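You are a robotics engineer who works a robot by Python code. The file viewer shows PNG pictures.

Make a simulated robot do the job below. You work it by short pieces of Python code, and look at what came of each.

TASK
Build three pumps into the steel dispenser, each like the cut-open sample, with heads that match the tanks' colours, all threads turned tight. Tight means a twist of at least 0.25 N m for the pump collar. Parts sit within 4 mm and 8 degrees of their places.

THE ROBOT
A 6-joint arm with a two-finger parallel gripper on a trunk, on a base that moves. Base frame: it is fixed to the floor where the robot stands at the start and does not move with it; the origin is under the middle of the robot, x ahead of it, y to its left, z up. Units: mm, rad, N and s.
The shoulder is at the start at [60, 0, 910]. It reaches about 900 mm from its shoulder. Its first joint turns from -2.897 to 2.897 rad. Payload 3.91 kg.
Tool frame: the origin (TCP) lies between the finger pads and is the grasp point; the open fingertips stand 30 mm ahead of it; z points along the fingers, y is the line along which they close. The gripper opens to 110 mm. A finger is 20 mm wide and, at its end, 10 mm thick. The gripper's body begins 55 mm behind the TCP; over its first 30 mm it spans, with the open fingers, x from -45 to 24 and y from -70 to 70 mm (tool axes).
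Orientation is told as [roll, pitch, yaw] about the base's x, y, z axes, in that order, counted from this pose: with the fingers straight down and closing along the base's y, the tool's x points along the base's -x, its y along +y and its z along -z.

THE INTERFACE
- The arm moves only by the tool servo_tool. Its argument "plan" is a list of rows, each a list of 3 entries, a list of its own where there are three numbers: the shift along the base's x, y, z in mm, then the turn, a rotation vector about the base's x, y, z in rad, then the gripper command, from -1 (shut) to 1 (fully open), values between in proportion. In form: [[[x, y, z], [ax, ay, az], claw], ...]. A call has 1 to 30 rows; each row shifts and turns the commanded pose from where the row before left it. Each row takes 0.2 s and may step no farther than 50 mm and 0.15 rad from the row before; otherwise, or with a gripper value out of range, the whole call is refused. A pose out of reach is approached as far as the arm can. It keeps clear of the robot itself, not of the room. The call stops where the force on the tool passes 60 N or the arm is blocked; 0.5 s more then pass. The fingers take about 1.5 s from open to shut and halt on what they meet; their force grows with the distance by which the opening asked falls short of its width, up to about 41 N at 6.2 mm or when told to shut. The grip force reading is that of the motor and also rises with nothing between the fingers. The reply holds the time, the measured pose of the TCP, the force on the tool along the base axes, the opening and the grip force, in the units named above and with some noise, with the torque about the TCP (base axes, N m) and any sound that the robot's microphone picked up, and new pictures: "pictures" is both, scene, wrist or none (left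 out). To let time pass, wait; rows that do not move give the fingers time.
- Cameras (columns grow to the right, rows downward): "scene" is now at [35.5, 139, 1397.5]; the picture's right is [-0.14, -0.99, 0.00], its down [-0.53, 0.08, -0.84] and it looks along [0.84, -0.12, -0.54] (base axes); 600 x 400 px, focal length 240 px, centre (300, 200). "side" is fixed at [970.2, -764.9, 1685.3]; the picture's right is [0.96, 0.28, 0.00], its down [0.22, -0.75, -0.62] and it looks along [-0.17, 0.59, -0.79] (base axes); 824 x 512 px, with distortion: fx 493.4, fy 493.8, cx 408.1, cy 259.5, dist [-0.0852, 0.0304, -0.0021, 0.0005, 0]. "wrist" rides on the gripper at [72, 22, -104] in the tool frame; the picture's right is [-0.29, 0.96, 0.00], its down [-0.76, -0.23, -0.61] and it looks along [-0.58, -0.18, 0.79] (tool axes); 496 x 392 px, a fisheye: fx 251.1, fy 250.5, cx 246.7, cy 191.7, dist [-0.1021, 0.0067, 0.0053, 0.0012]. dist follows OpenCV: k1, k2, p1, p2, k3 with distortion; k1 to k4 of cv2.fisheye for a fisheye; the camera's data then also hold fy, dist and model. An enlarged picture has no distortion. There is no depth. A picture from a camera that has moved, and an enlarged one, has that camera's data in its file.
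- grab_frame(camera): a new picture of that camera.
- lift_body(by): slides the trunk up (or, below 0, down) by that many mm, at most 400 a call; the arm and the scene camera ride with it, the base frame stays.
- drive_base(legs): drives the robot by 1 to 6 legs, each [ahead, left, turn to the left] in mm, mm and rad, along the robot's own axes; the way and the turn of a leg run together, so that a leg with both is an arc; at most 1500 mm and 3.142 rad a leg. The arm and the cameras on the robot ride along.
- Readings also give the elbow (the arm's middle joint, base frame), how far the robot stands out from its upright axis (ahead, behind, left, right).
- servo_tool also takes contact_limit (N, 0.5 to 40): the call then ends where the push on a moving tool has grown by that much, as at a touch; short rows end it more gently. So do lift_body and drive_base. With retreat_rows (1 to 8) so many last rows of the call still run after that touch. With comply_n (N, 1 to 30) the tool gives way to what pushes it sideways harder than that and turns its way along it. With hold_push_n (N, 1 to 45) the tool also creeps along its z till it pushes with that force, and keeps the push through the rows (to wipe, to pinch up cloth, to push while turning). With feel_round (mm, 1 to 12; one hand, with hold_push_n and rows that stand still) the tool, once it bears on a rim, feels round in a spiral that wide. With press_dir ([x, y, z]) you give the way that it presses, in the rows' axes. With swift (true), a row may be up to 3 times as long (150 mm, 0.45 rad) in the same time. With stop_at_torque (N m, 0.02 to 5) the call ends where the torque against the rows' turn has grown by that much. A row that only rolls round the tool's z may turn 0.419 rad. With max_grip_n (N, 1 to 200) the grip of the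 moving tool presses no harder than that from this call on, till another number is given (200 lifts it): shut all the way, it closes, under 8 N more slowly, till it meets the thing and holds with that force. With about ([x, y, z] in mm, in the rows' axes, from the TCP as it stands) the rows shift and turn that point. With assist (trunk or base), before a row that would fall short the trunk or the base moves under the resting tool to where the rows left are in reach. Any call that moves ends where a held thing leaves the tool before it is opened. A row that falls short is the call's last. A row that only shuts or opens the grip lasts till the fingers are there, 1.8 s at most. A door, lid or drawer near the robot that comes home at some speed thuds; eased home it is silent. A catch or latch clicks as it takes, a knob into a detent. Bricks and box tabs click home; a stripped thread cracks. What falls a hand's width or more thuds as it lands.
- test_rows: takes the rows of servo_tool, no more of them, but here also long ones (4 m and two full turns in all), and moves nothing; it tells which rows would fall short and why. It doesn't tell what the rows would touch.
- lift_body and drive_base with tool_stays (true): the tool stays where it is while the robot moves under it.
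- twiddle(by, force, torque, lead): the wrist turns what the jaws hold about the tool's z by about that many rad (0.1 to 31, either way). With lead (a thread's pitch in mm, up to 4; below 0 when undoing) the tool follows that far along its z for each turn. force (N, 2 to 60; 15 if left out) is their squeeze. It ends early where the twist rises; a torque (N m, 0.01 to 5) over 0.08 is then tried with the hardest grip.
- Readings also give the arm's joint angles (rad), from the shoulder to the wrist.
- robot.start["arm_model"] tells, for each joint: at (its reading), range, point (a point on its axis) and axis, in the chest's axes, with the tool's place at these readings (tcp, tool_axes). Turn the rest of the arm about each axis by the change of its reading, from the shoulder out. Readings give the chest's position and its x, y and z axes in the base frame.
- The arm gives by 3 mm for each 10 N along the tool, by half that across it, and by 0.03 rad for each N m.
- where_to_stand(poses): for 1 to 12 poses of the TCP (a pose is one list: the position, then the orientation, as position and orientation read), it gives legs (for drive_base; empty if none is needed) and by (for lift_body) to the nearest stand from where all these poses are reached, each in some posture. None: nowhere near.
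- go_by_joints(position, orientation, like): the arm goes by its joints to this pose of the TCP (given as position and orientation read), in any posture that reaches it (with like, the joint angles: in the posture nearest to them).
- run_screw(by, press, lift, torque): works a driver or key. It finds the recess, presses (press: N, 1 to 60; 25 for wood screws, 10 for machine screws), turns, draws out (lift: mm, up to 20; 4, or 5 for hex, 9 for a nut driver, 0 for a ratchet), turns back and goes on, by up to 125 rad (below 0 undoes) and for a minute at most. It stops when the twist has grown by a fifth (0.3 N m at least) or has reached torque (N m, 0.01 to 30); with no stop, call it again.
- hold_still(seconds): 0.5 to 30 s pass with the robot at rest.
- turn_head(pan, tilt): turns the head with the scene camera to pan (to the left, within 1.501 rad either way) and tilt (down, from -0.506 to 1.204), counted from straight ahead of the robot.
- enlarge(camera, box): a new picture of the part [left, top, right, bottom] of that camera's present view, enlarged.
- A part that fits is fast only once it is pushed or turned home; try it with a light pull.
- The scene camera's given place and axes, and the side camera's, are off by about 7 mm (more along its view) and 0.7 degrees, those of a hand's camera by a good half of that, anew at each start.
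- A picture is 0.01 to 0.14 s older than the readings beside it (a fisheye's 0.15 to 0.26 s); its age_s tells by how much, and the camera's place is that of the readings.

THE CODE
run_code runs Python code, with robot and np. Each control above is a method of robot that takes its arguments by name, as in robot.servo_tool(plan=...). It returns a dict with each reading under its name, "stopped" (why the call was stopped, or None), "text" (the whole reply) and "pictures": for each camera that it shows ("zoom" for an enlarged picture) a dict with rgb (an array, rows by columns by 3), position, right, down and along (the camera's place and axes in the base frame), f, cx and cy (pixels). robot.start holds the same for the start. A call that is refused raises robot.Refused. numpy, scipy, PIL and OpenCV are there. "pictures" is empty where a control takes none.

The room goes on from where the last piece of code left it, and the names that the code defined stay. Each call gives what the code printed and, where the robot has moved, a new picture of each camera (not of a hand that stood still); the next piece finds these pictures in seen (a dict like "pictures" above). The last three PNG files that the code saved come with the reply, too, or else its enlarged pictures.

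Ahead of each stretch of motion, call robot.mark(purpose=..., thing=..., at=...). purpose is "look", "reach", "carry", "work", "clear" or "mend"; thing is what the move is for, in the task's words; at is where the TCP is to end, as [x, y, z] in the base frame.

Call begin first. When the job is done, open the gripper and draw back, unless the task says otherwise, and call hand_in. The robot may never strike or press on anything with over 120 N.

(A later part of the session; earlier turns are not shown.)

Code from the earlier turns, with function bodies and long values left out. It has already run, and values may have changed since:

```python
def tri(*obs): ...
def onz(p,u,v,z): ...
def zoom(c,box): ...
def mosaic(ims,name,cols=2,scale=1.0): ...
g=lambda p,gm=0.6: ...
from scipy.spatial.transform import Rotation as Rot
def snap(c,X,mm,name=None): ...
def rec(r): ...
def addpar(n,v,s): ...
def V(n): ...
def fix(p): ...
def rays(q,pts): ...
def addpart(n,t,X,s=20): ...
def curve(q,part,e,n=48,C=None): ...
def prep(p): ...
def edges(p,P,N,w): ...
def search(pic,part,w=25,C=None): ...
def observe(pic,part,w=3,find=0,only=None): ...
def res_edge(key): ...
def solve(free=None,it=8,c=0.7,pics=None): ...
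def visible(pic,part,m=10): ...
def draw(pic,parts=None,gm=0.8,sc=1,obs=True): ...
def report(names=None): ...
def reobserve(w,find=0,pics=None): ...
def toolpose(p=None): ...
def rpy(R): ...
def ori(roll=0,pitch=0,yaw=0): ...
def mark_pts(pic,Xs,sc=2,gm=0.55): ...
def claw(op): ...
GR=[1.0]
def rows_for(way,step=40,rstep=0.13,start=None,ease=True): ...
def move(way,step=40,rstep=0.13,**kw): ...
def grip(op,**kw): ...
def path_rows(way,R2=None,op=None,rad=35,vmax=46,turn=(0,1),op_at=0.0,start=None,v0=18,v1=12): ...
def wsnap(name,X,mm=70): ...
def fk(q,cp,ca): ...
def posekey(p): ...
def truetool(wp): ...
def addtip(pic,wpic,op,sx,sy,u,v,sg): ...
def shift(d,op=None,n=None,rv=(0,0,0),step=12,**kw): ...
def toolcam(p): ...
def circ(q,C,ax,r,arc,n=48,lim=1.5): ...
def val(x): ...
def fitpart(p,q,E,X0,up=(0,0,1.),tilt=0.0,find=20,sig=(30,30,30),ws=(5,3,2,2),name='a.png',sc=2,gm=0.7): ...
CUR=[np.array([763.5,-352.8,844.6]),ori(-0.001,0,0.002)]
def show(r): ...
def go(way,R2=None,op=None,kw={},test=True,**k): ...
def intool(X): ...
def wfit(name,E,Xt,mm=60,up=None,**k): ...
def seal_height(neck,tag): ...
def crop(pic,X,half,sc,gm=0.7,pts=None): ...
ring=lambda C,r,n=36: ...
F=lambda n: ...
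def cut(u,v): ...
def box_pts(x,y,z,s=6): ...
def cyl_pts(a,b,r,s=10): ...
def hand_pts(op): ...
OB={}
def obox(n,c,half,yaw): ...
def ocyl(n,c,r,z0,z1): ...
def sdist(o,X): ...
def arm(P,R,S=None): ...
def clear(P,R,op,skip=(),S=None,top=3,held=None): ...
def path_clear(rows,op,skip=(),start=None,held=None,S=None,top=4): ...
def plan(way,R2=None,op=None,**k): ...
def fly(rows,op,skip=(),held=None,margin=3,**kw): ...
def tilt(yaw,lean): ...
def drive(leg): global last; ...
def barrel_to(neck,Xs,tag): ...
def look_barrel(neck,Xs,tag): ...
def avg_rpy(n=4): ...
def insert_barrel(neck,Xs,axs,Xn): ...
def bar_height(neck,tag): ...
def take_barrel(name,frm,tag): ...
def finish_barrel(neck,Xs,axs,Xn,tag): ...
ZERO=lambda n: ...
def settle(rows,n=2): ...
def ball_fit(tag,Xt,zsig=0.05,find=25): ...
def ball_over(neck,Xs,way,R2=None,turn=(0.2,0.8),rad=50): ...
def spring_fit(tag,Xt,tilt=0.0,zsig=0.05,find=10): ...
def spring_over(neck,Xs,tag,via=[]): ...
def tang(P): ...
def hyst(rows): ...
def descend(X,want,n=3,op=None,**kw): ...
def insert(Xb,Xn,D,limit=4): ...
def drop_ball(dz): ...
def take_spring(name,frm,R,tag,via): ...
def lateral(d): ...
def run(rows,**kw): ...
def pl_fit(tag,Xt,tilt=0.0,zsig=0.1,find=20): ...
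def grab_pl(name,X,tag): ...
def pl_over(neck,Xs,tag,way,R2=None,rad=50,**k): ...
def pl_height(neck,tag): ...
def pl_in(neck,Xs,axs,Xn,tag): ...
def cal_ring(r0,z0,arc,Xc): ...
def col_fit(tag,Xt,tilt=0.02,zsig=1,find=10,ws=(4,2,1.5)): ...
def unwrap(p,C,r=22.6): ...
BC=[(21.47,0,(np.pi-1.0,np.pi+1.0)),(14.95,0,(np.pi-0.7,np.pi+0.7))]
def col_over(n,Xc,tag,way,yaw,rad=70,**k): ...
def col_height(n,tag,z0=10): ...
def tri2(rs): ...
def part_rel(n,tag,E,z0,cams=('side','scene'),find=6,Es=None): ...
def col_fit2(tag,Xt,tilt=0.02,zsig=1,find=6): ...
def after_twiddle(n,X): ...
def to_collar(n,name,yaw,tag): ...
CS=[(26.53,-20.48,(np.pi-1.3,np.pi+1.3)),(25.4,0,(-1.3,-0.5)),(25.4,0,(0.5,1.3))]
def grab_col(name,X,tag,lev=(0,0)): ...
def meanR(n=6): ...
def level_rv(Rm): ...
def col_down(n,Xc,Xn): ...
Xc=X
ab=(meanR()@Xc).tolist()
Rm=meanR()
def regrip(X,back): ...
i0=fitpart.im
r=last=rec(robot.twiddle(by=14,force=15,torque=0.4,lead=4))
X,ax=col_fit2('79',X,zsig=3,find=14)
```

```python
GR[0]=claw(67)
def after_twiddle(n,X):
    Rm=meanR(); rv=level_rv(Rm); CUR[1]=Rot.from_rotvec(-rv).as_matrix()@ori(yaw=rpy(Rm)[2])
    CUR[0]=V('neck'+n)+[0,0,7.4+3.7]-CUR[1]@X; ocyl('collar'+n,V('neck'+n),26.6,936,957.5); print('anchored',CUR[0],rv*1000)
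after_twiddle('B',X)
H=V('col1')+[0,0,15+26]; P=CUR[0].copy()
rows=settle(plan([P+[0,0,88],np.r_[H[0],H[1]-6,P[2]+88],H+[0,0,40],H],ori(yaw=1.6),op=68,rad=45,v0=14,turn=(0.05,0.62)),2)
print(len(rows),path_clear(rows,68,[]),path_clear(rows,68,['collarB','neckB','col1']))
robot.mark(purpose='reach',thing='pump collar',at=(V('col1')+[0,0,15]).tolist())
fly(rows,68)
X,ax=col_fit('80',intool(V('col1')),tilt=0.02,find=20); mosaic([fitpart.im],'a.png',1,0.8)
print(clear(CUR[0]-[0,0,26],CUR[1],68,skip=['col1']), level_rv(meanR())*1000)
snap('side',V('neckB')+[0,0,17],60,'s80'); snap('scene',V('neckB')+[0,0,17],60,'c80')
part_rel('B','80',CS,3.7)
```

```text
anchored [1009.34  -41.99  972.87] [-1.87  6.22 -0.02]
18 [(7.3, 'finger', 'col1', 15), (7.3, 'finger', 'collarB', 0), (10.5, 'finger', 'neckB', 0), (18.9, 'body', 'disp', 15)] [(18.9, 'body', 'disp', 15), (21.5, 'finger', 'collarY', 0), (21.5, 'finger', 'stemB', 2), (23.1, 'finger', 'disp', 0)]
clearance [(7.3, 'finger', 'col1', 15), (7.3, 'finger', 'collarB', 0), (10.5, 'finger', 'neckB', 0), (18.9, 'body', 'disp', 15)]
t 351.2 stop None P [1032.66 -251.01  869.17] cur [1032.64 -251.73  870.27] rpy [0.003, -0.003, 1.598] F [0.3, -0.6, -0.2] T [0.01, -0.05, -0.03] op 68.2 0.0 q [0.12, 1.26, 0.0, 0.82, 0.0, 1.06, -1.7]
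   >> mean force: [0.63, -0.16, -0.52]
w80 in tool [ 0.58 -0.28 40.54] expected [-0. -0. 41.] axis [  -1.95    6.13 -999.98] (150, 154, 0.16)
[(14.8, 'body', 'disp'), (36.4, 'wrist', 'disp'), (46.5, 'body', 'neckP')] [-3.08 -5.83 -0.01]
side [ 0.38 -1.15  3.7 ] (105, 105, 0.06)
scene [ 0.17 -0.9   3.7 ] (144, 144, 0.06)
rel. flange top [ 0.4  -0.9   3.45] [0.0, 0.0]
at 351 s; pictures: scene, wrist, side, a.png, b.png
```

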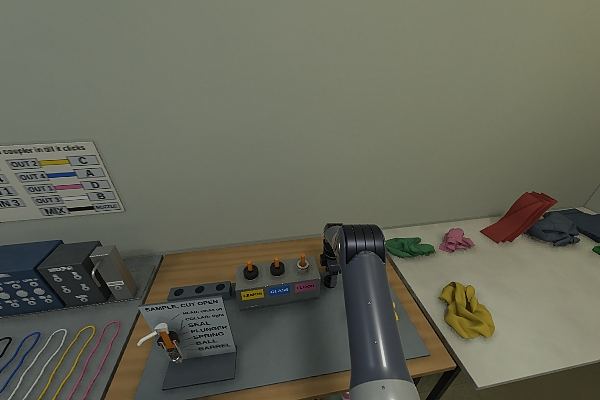

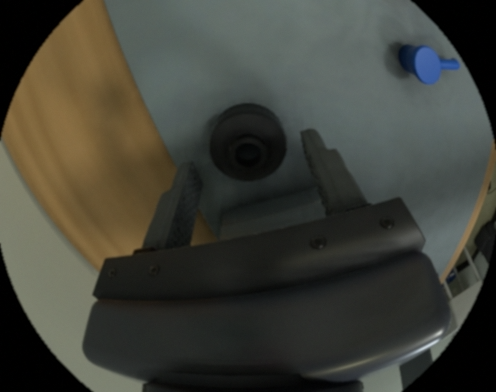

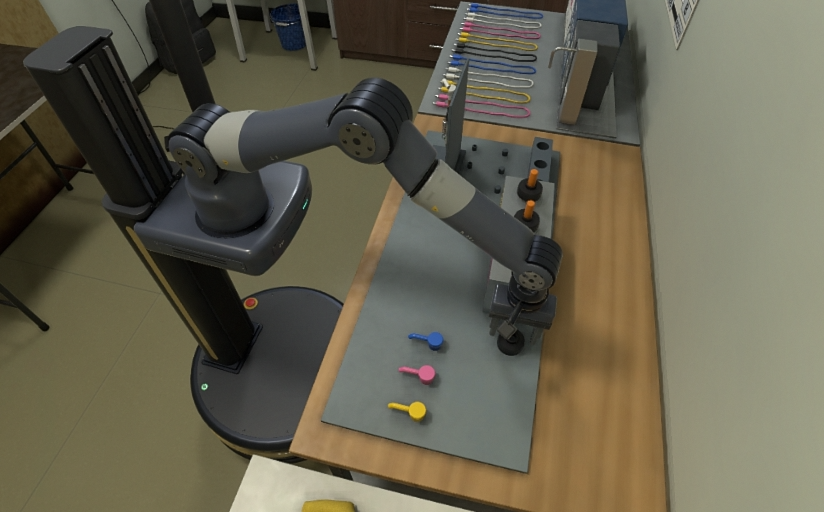

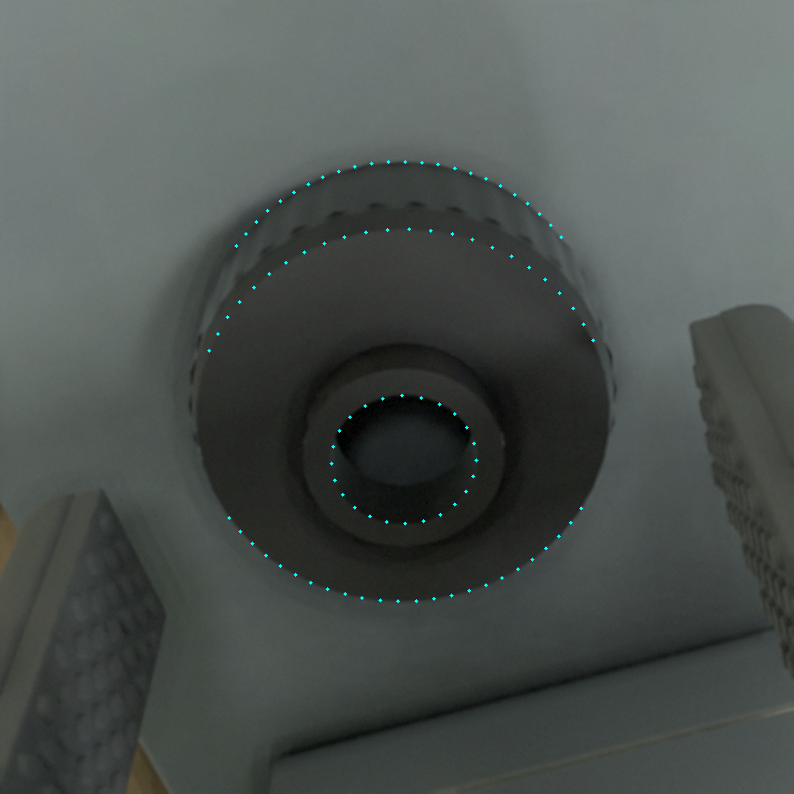

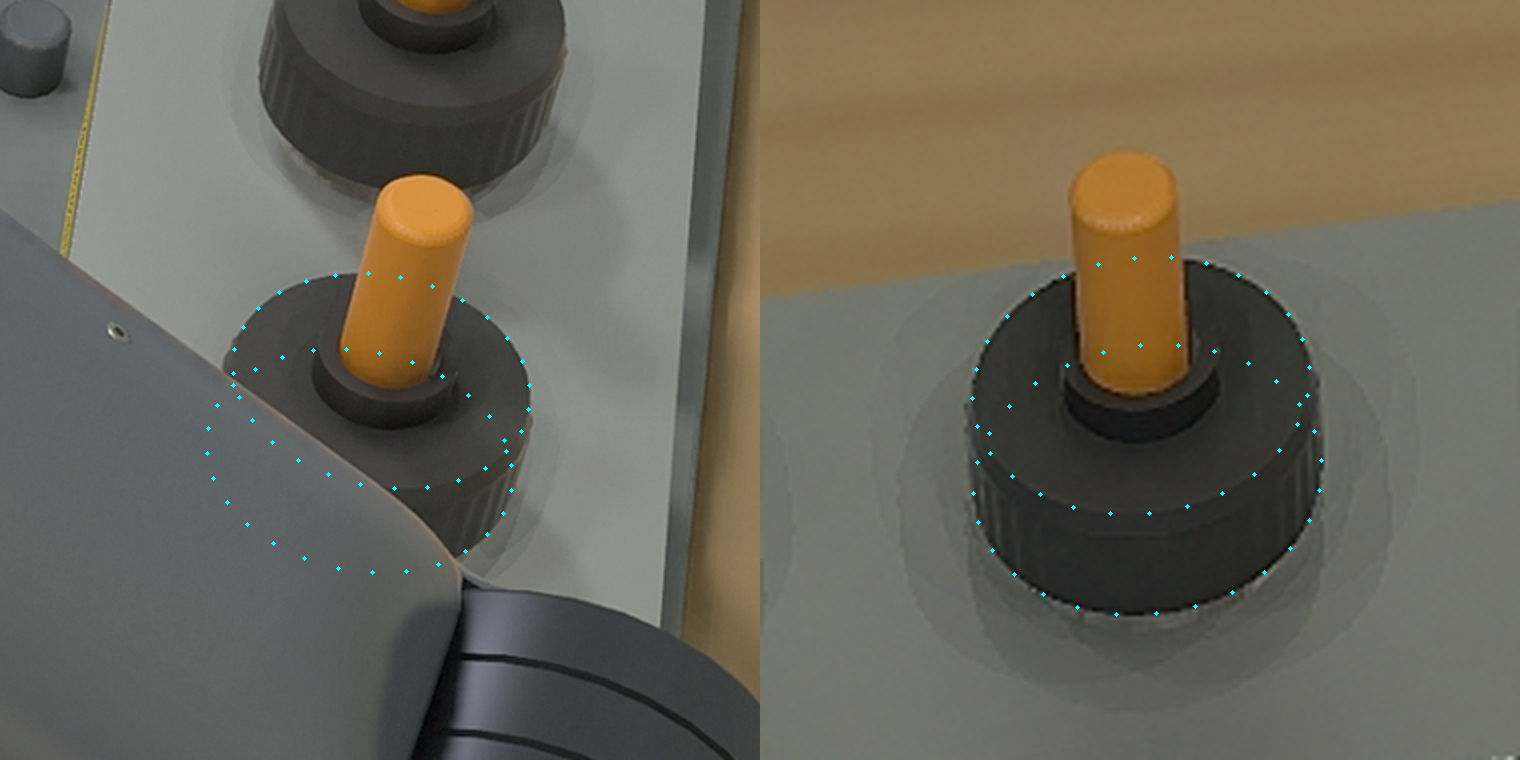

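```python
descend(X,[0,0,15.]); grip(0,max_grip_n=25); assert 49<last['opening']<54
Xc,ax=col_fit('81',[0,0,15.]); OB.pop('col1'); CUR[0]=V('col1')-CUR[1]@Xc
R2=ori(yaw=1.6); N=V('neckP')+[0,0,7.4]; H=N+[-0.3,0.1,45.2+8+20.5]-R2@Xc
robot.mark(purpose='carry',thing='pump collar',at=(H-[0,0,60]).tolist())
hb=cyl_pts(Xc,Xc+[0,0,20.5],26.5)
rows=settle(plan([np.r_[CUR[0][:2],H[2]+16],np.r_[H[0]+1.5,H[1]-10,H[2]+16],H],R2,rad=60,v0=10),2)
fly(rows,52,held=hb)
def col_look(n,Xc,tag):
    N=V('neck'+n)+[0,0,7.4]
    X,ax=col_fit(tag,Xc,tilt=0.1,zsig=10,find=16,ws=(8,5,3,2,1.5)); i1=fitpart.im
    Xn,_=wfit('w'+tag+'n',BC,intool(N),find=14,sig=(30,30,0.3)); 
    snap('side',N+[0,0,45],60,'s'+tag); snap('scene',N+[0,0,45],60,'c'+tag)
    mosaic([i1,fitpart.im],'a.png'); mosaic([crop('s'+tag,N+[0,0,45],190,2),crop('c'+tag,N+[0,0,45],95,4)],'b.png')
    Rm=meanR(); print('offset (base)',Rm@(Xn-X),'level',level_rv(Rm)*1000,'collar axis',Rm@ax*1000); return X,ax,Xn
Xc,axc,Xn=col_look('P',Xc,'82')
```

```text
t 352.4 stop None P [1032.22 -252.57  844.65] cur [1032.99 -251.76  844.73] rpy [0.004, -0.002, 1.596] F [-0.1, 0.1, 0.2] T [0.03, 0.03, 0.0] op 68.2 0.0 q [0.12, 1.31, 0.0, 0.8, 0.0, 1.03, -1.71]
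t 353.6 stop None P [1033.92 -252.82  845.05] cur [1032.99 -251.76  844.73] rpy [0.005, -0.004, 1.595] F [0.3, -1.5, 2.5] T [0.0, -0.02, -0.02] op 51.5 22.0 q [0.12, 1.32, 0.0, 0.8, 0.0, 1.03, -1.71]
   >> mean force: [-0.1, -0.11, 0.72]
w81 in tool [-1.04  0.02 16.23] expected [ 0.  0. 15.] axis [  -1.52   10.54 -999.94] (140, 146, 0.21)
clearance [(15.8, 'body', 'disp', 0), (17.8, 'held', 'stemP', 9), (20.1, 'finger', 'stemP', 9), (34.9, 'held', 'disp', 0)]
t 356.1 stop None P [1014.52 -135.08 1041.44] cur [1015.69 -137.32 1043.45] rpy [0.003, -0.006, 1.596] F [0.2, -0.5, -0.5] T [0.03, -0.03, -0.01] op 51.1 21.6 q [-0.07, 0.95, 0.0, 0.88, 0.01, 1.31, -1.52]
   >> mean force: [-0.05, 0.16, -0.35]
w82 in tool [-1.1   0.03 16.35] expected [-1.04  0.02 16.23] axis [   6.65    6.06 -999.96] (127, 141, 0.3)
w82n in tool [ 1.11 -1.46 89.74] expected [-0.93 -0.28 89.93] axis [    0.     0. -1000.] (87, 91, 0.18)
offset (base) [  1.3   -1.76 -73.41] level [-5.57 -6.38 -0.02] collar axis [ -2.5  -12.44 999.92]
at 356 s; pictures: scene, wrist, side, a.png, b.png
```

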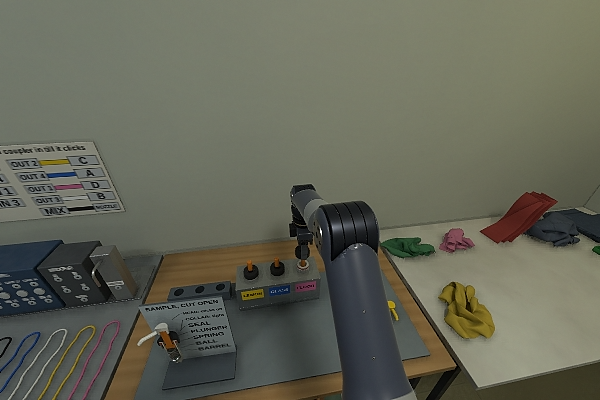

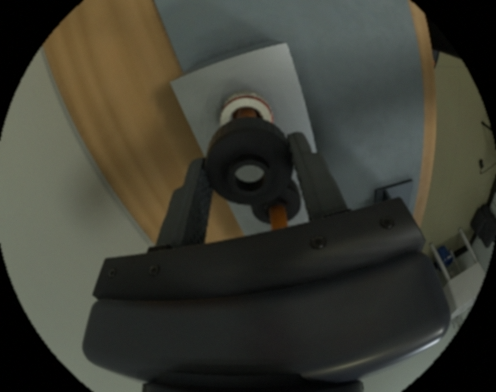

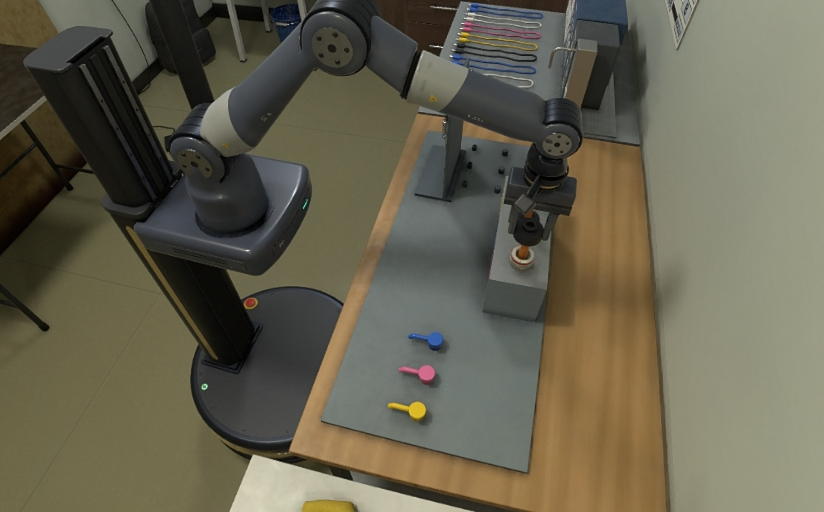

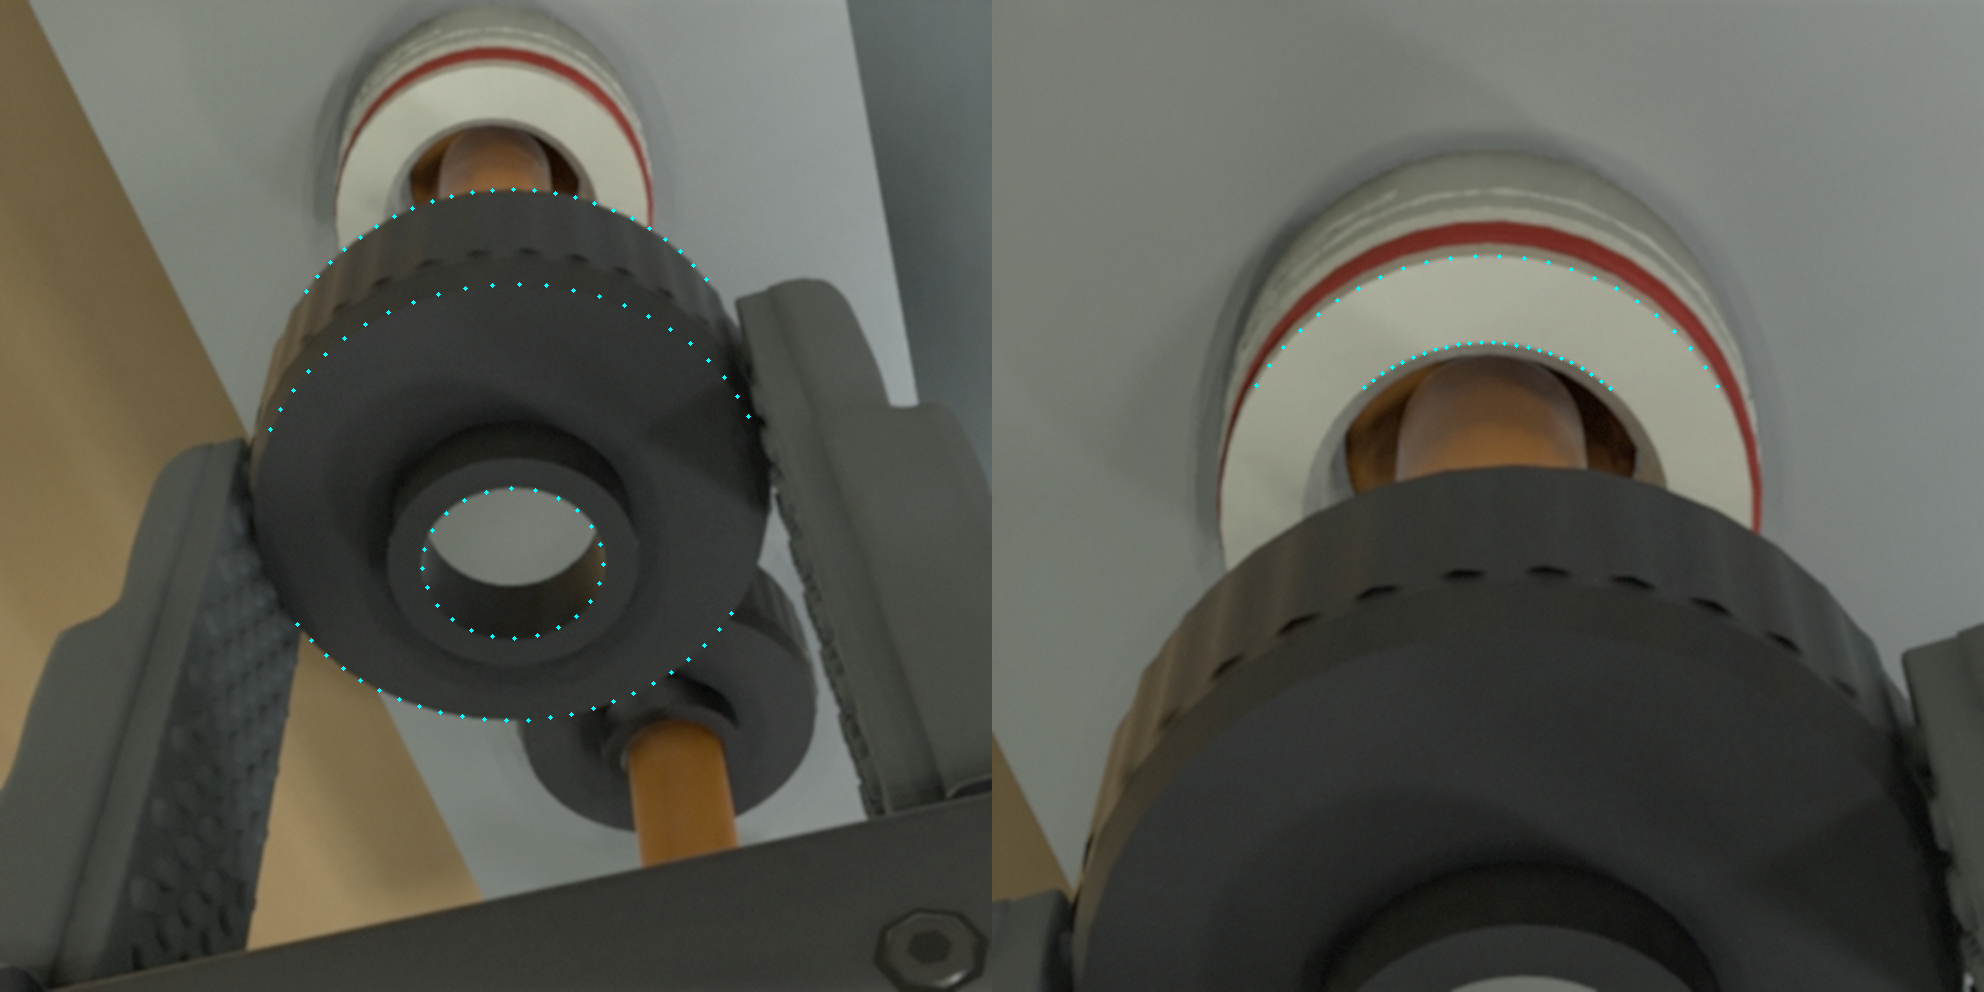

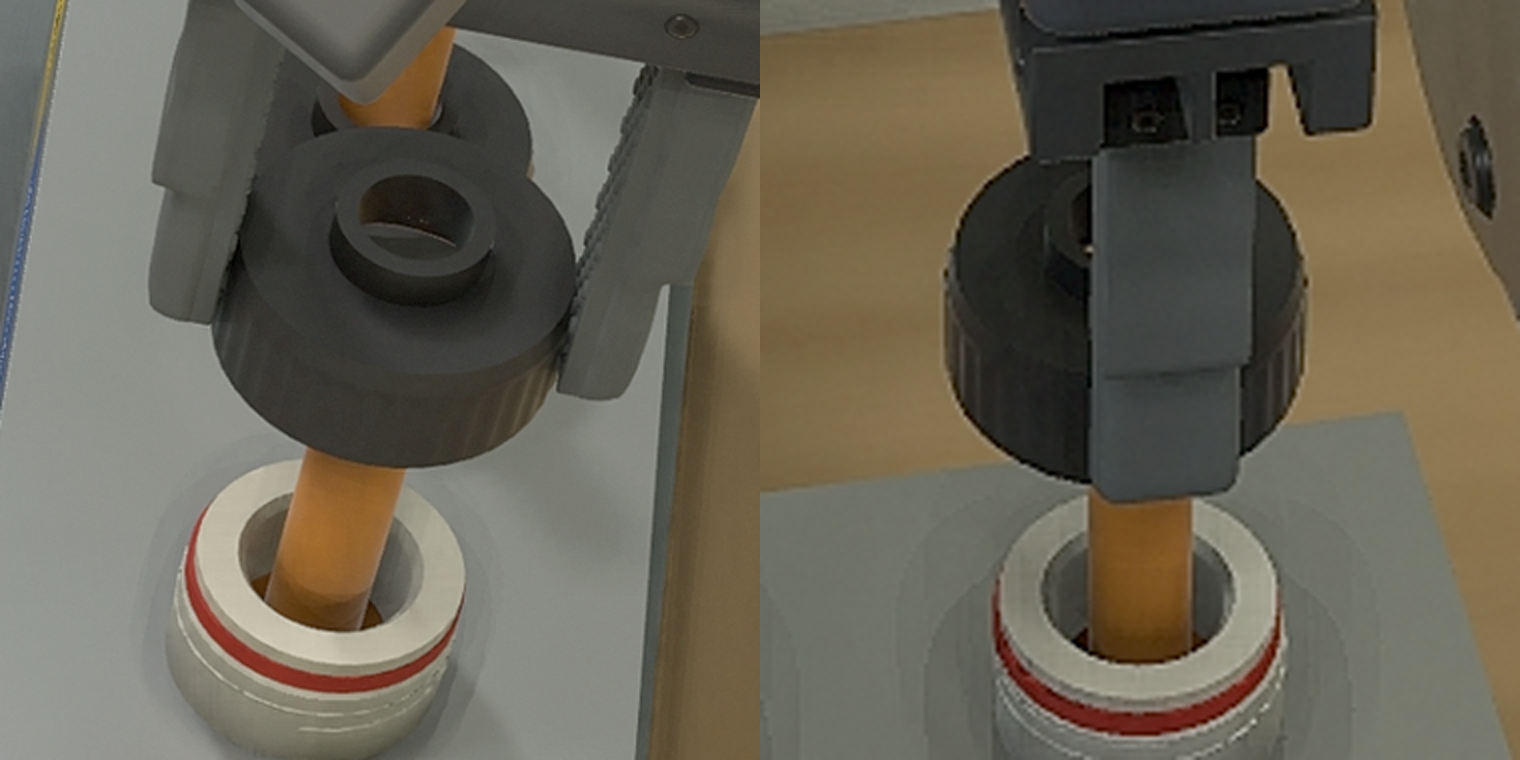

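```python
print(part_rel('P','82',None,73.5,Es={'side':[(26.53,-20.48,(np.pi-1.2,np.pi+1.2)),(25.4,0,(-1.2,-0.3)),(8.62,7.2,'all')],'scene':[(26.53,-20.48,(np.pi-1.3,np.pi-0.4)),(26.53,-20.48,(np.pi+0.8,np.pi+1.3)),(25.4,0,(0.6,1.2)),(25.4,0,(-1.3,-0.9))]},find=10))
```

```text
side [-1.76  1.48 73.5 ] (124, 129, 0.13)
scene [-2.94  3.03 73.5 ] (192, 192, 0.12)
rel. flange top [-1.64  2.81 72.17] [0.06, 0.06]
[-1.64  2.81 72.17]
at 356 s; pictures: b.png
```

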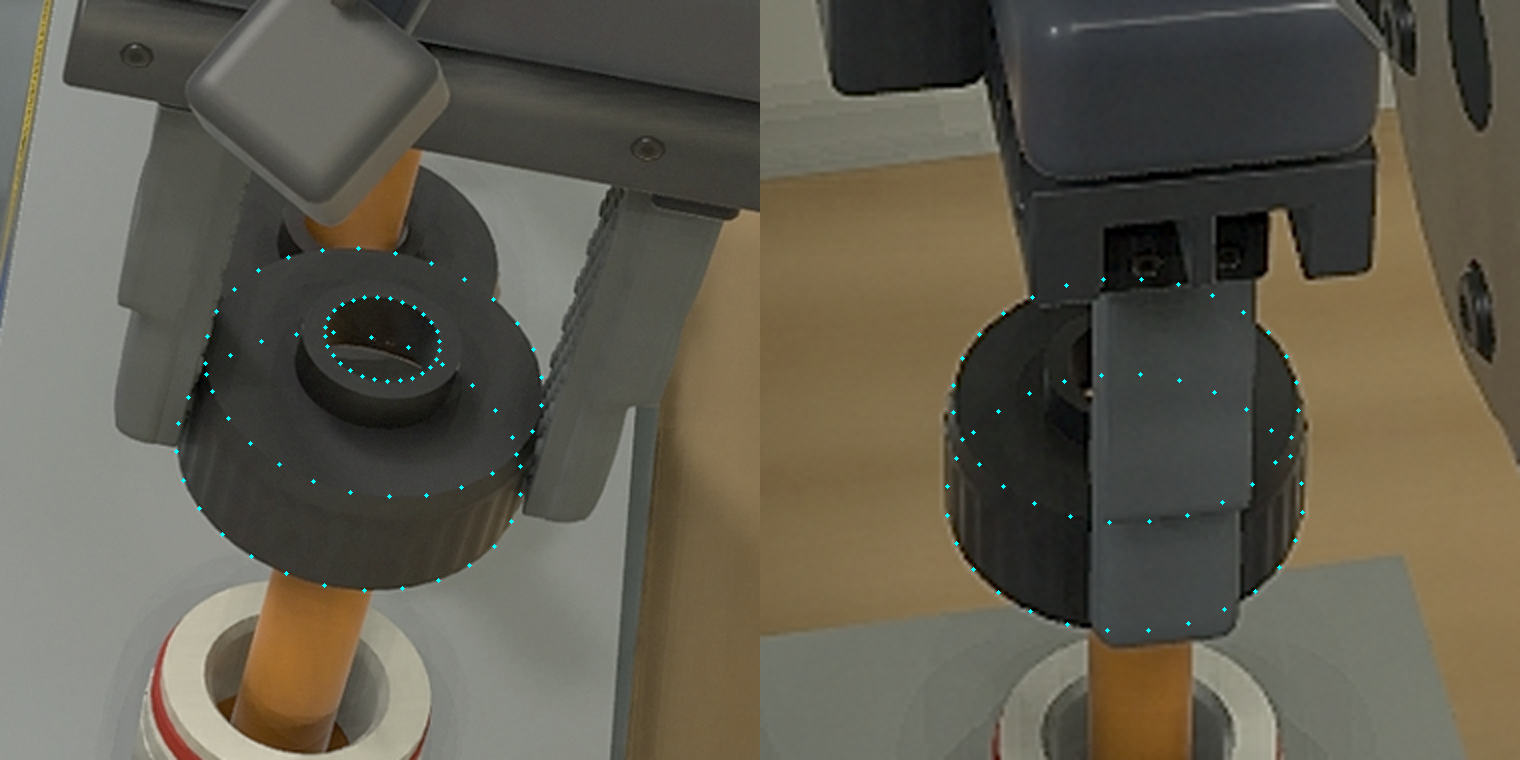

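```python
r=run([[[1.2,-1.9,-6],[0,0,0],-1],[[0,0,-22],[0,0,0],-1],[[0,0,-20],[0,0,0],-1]],contact_limit=5)
col_height('P','83')
EsP={'side':[(26.53,-20.48,(np.pi-1.2,np.pi+1.2)),(25.4,0,(-1.2,-0.5)),(25.4,0,(0.5,1.0))],'scene':[(26.53,-20.48,(np.pi-1.3,np.pi-0.4)),(26.53,-20.48,(np.pi+0.8,np.pi+1.3)),(25.4,0,(0.6,1.2)),(25.4,0,(-1.3,-0.9))]}
o=part_rel('P','83',None,24.5,Es=EsP,find=8)
X,ax=col_fit2('83',Xc,zsig=5,find=6)
```

```text
t 358.4 stop None P [1019.25 -137.32  995.44] cur [1016.89 -139.22  995.45] rpy [0.004, -0.007, 1.596] F [-0.3, 0.7, -0.3] T [-0.01, 0.0, 0.04] op 51.1 22.0 q [-0.07, 1.02, 0.0, 0.9, 0.01, 1.22, -1.52]
side [ 1.63  1.42 24.5 ] (132, 140, 0.27)
scene [ 3.22 -0.41 24.5 ] (184, 188, 0.1)
rel. flange top [ 1.52 -0.16 26.27] [0.01, 0.01]
w83 in tool [-1.19 -0.   16.39] expected [-1.1   0.03 16.35] axis [   0.4     5.89 -999.98] (153, 155, 0.12)
at 358 s; pictures: scene, wrist, side, b.png
```

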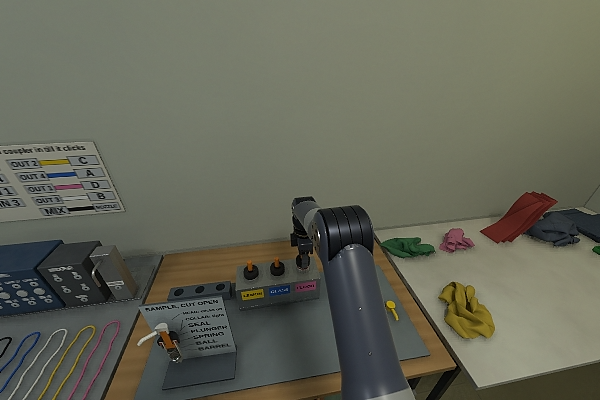

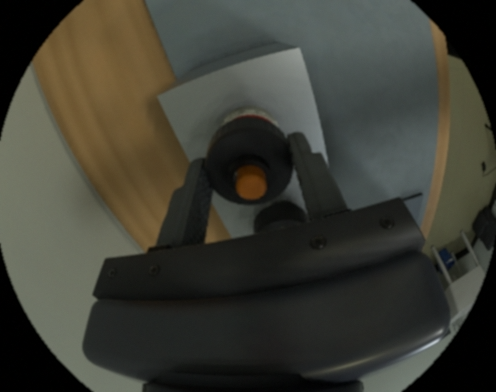

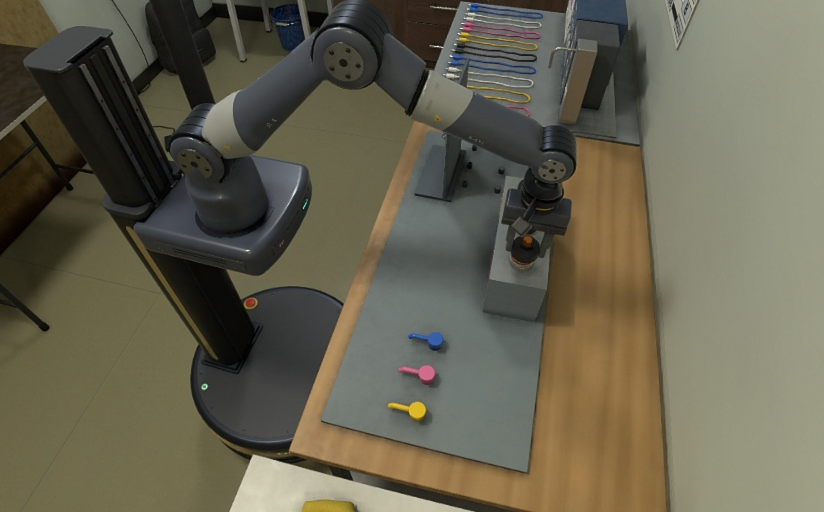

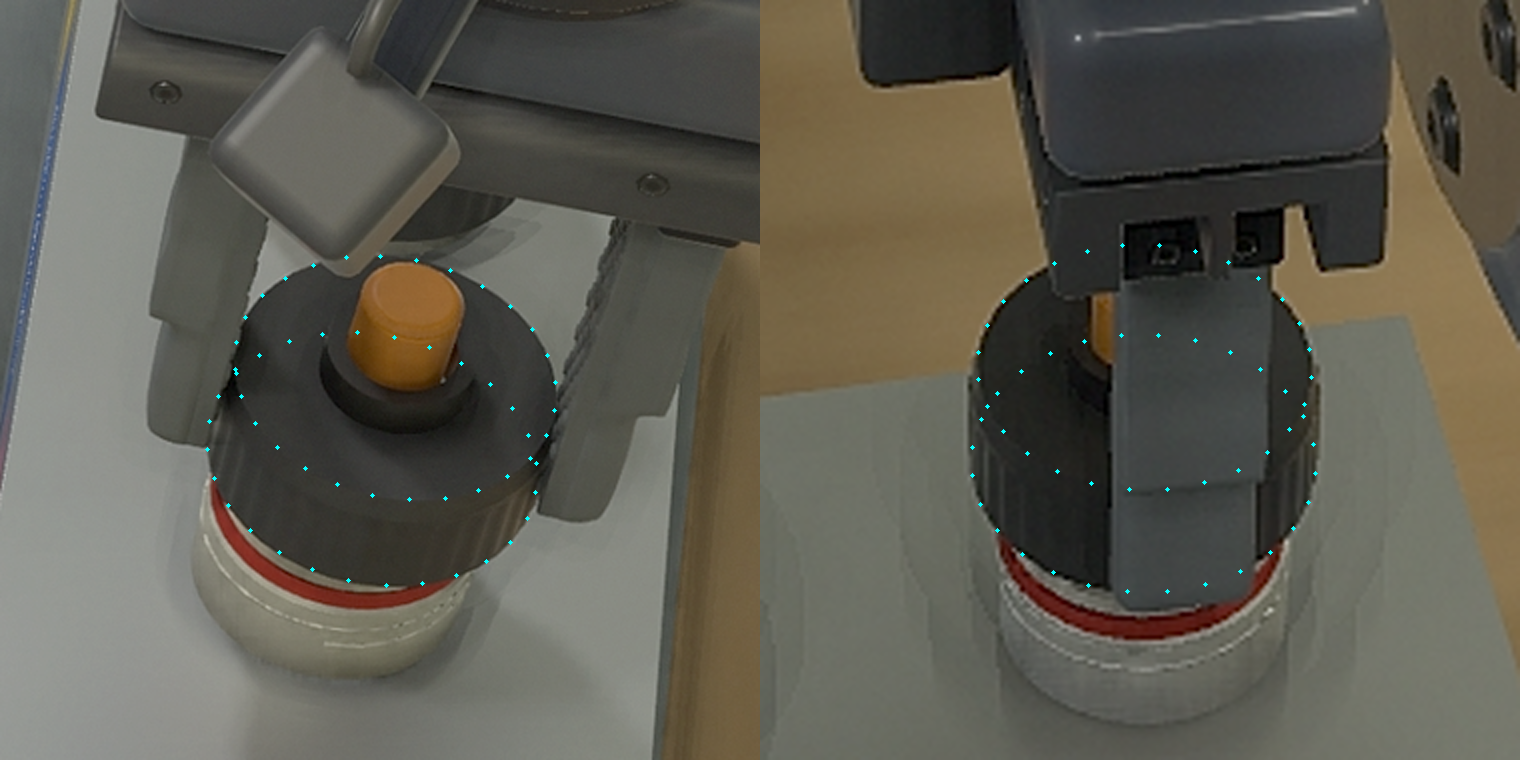

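```python
r=run([[[-1.5,0,-3],[0,0,0],-1],[[0,0,-14],[0,0,0],-1]],contact_limit=4)
col_height('P','84')
o=part_rel('P','84',None,14,Es=EsP,find=10)
X,ax=col_fit2('84',X,zsig=5,find=6); print(meanR()@ax*1000)
```

```text
t 359.8 stop stopped in row 2: the force on the tool changed by as much as was asked; the commanded pose now lies on the row's line, as far along as the tool got P [1015.8  -138.26  982.97] cur [1015.8  -138.26  982.97] rpy [0.005, -0.007, 1.598] F [0.3, 0.7, 0.0] T [0.01, -0.02, -0.01] op 51.1 22.6 q [-0.07, 1.03, 0.0, 0.92, 0.01, 1.19, -1.52]
   >> stopped in row 2: the force on the tool changed by as much as was asked; the commanded pose now lies on the row's line, as far along as the tool got
side [-0.33 -0.53 14.  ] (127, 139, 0.16)
scene [-0.54  0.04 14.  ] (192, 192, 0.07)
rel. flange top [-0.24 -0.07 13.58] [0.09, 0.09]
w84 in tool [-1.31  0.01 16.4 ] expected [-1.19 -0.   16.39] axis [  -4.06    7.4  -999.96] (157, 157, 0.09)
[ -2.59  -2.57 999.99]
at 360 s; pictures: scene, wrist, side, b.png
```

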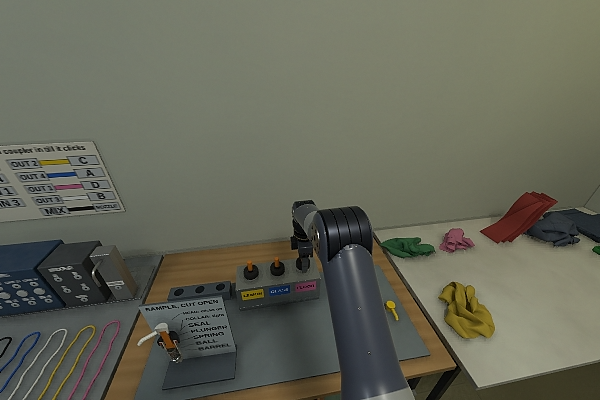

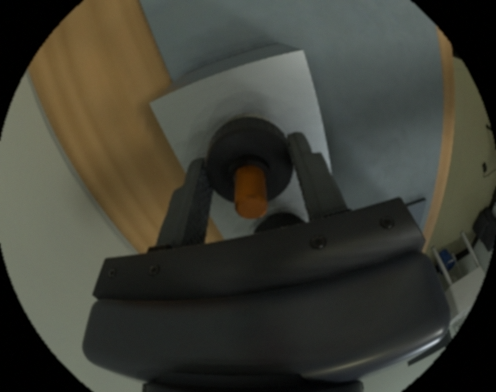

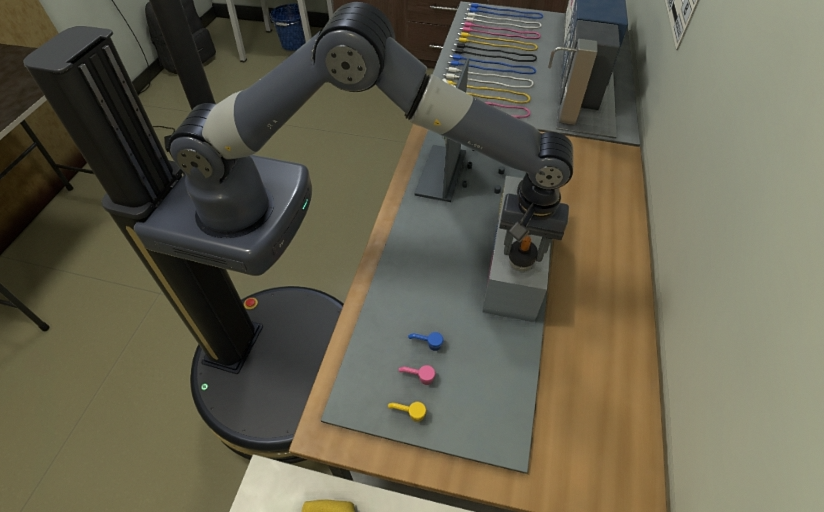

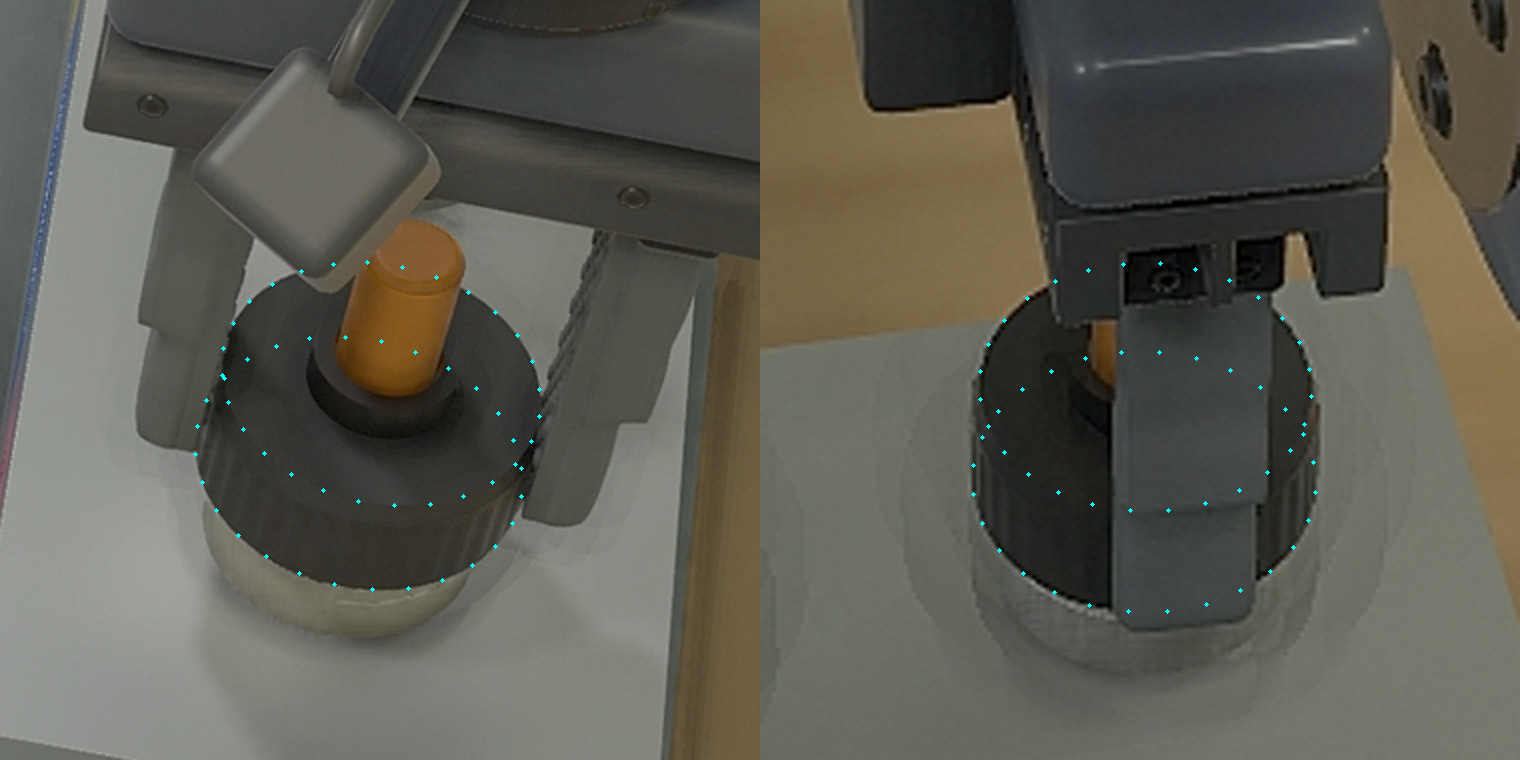

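```python
robot.mark(purpose='work',thing='pump collar',at=(V('neckP')+[0,0,7.4+3.5+15]).tolist())
Xc=X; ab=(meanR()@Xc).tolist()
r=run([[[0,0,0],[0,0,-0.148],-1]]*28,about=ab,hold_push_n=4,stop_at_torque=0.3); print(r['text'])
X,ax=col_fit2('85',Xc,zsig=5,find=10); mosaic([fitpart.im],'a.png',1,0.8); col_height('P','85')
```

```text
t 365.9 stop None P [1018.01 -135.73  980.7 ] cur [1018.01 -135.73  980.7 ] rpy [0.003, -0.004, -2.546] F [-0.9, -1.9, 5.5] T [-0.11, 0.02, 0.06] op 51.0 21.9 q [-0.07, 1.04, 0.0, 0.92, -0.0, 1.18, 2.63]
clock: 365.9
position: [1017.4, -136.2, 980.3]
orientation: [0.003, -0.004, -2.548]
force: [-0.9, -1.9, 5.5]
wrist_torque: [-0.11, 0.02, 0.06]
opening: 51.0
grip_force: 21.9
joint angles: [-0.073, 1.037, 0.0, 0.92, -0.003, 1.185, 2.632]
elbow: [717.1, -161.3, 1341.1]
joints allow a turn about the tool's z of: [0.349, -5.585]
trunk travel left (down, up): [-569.0, 21.0]
robot x, y, heading: [359.1, -183.9, 0.01]
stands out: [753.0, 296.0, 296.0, 296.0]
chest position: [361.8, -184.6, 1128.8]
chest axes: [[1.0, 0.0078, -0.0009], [-0.0078, 1.0, -0.0004], [0.0009, 0.0004, 1.0]]
head pan, tilt: [-0.145, 0.565]
w85 in tool [-1.31  0.   16.45] expected [-1.31  0.01 16.4 ] axis [  -6.17    5.11 -999.97] (171, 172, 0.11)
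at 366 s; pictures: scene, wrist, side, a.png, b.png
```

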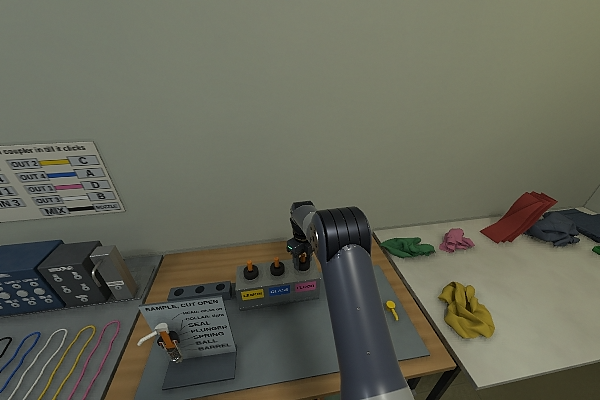

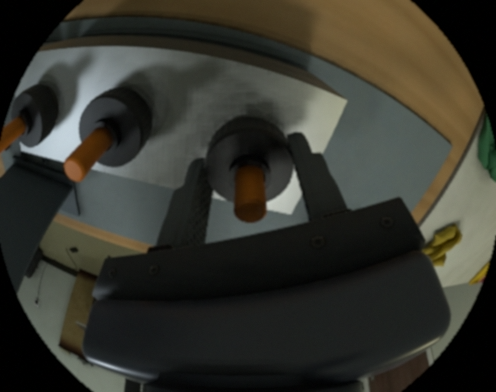

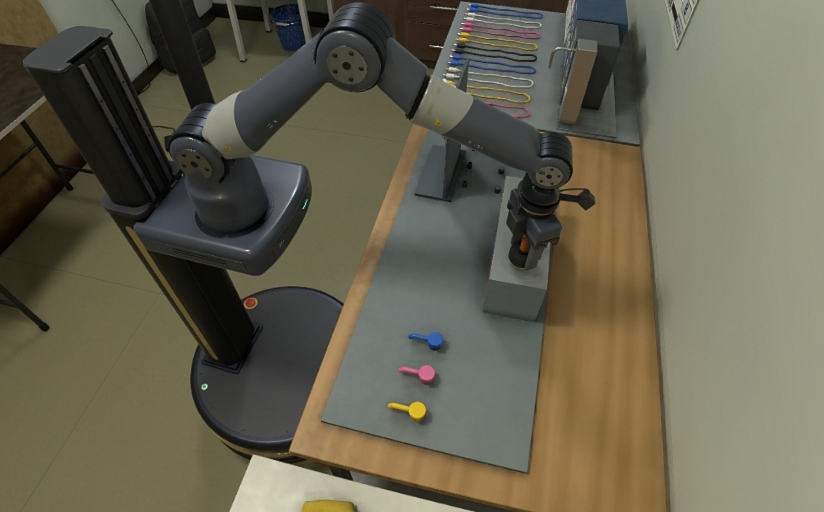

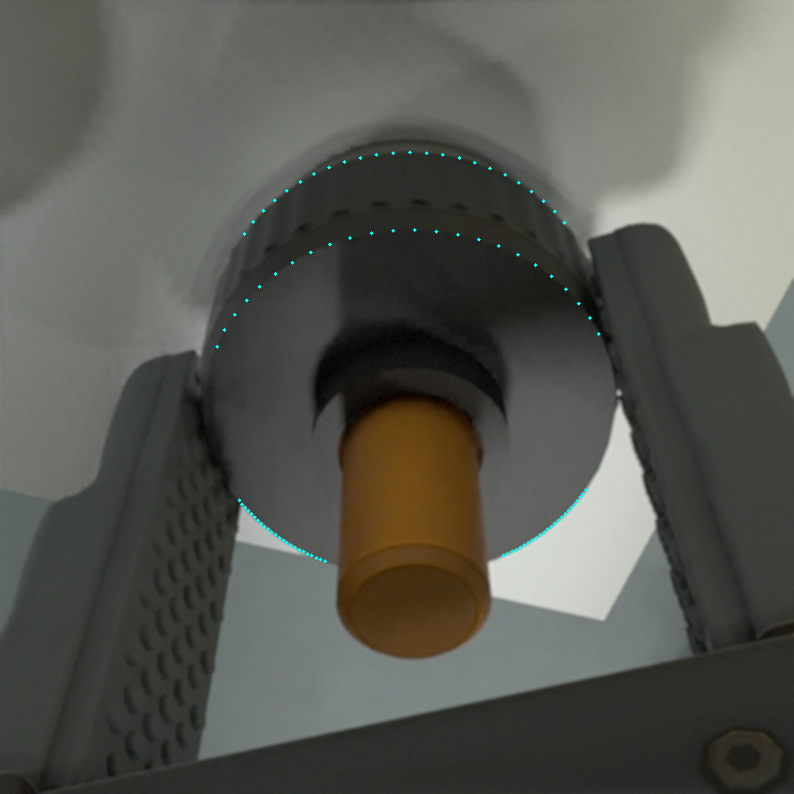

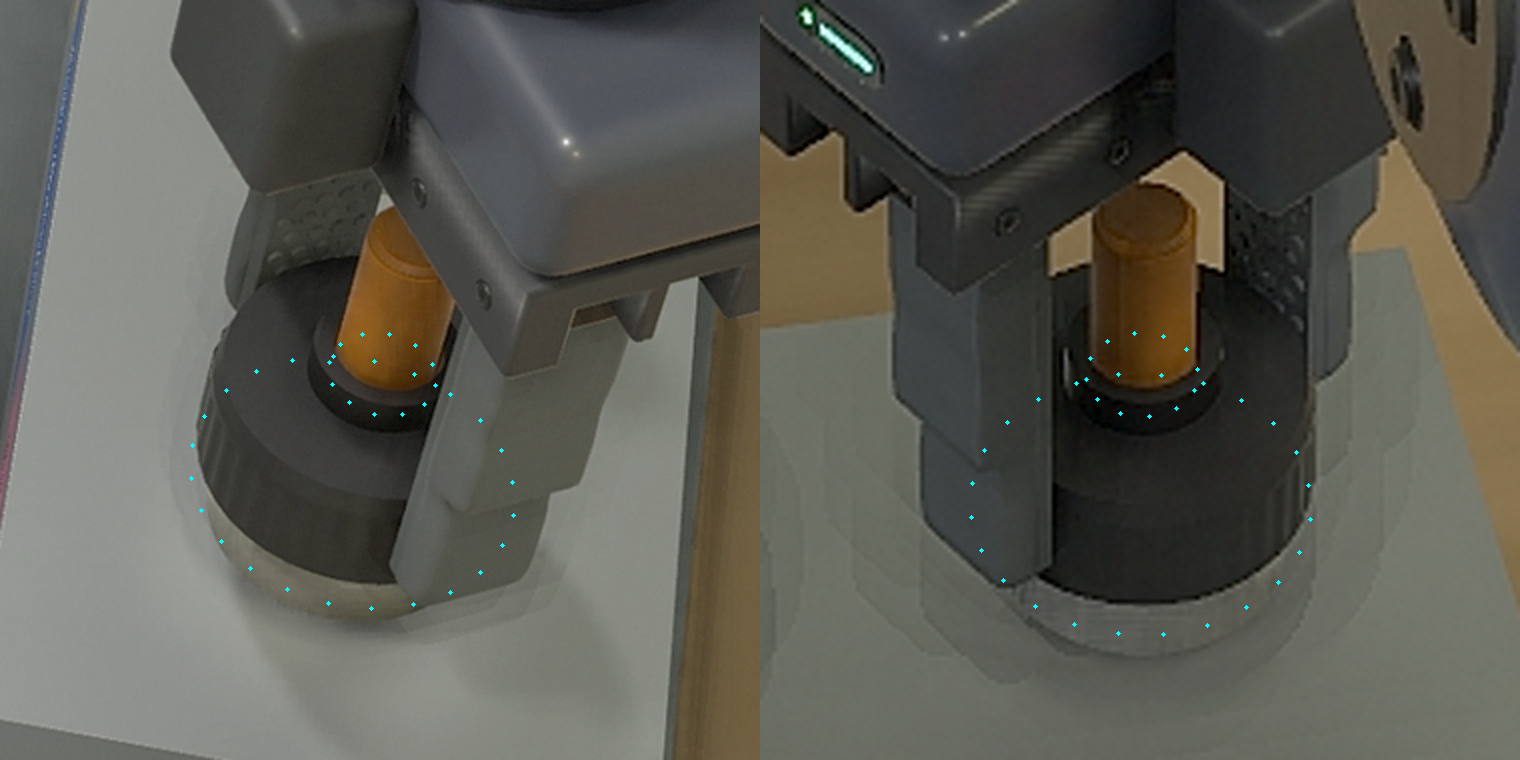

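```python
regrip(X,3.0)
X,ax=col_fit2('86',[0,0,15.],zsig=3); i0=fitpart.im
assert np.hypot(*X[:2])<1.8
r=last=rec(robot.twiddle(by=14,force=15,torque=0.4,lead=4)); print(r['text']); CUR[0],CUR[1]=toolpose()
X,ax=col_fit2('87',X,zsig=3,find=14); mosaic([i0,fitpart.im],'a.png',2,0.8); col_height('P','87')
```

```text
shift [-1.22 -1.02  1.02]
t 368.8 stop None P [1014.2  -135.72  980.01] cur [1016.78 -136.76  981.72] rpy [-0.006, 0.0, 0.471] F [0.8, 0.2, 0.5] T [0.03, 0.04, 0.01] op 60.2 0.0 q [-0.07, 1.03, 0.0, 0.93, -0.0, 1.18, -0.39]
w86 in tool [-1.29  0.14 16.52] expected [ 0.  0. 15.] axis [   3.73   -1.6  -999.99] (152, 152, 0.09)
clock: 414.8
position: [1016.8, -137.7, 973.0]
orientation: [-0.008, -0.002, -0.814]
force: [-0.4, 0.2, 0.9]
mean force: [0.13, 0.21, 0.16]
wrist_torque: [-0.01, 0.02, 0.04]
opening: 65.6
grip_force: 0.0
joint angles: [-0.073, 1.047, 0.0, 0.923, -0.007, 1.175, 0.897]
elbow: [721.9, -163.0, 1336.2]
trunk travel left (down, up): [-569.0, 21.0]
robot x, y, heading: [359.1, -183.9, 0.01]
stands out: [715.0, 296.0, 296.0, 296.0]
chest position: [362.2, -184.4, 1128.8]
chest axes: [[1.0, 0.0078, -0.0012], [-0.0078, 1.0, -0.0006], [0.0012, 0.0006, 1.0]]
head pan, tilt: [-0.145, 0.565]
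fingers rolled: 11.519
strokes: 6
stopped: the twist at the wrist rose to the torque asked for
w87 in tool [ 0.11  0.2  15.79] expected [-1.29  0.14 16.52] axis [  -1.32   -9.24 -999.96] (158, 159, 0.09)
at 415 s; pictures: scene, wrist, side, a.png, b.png
```

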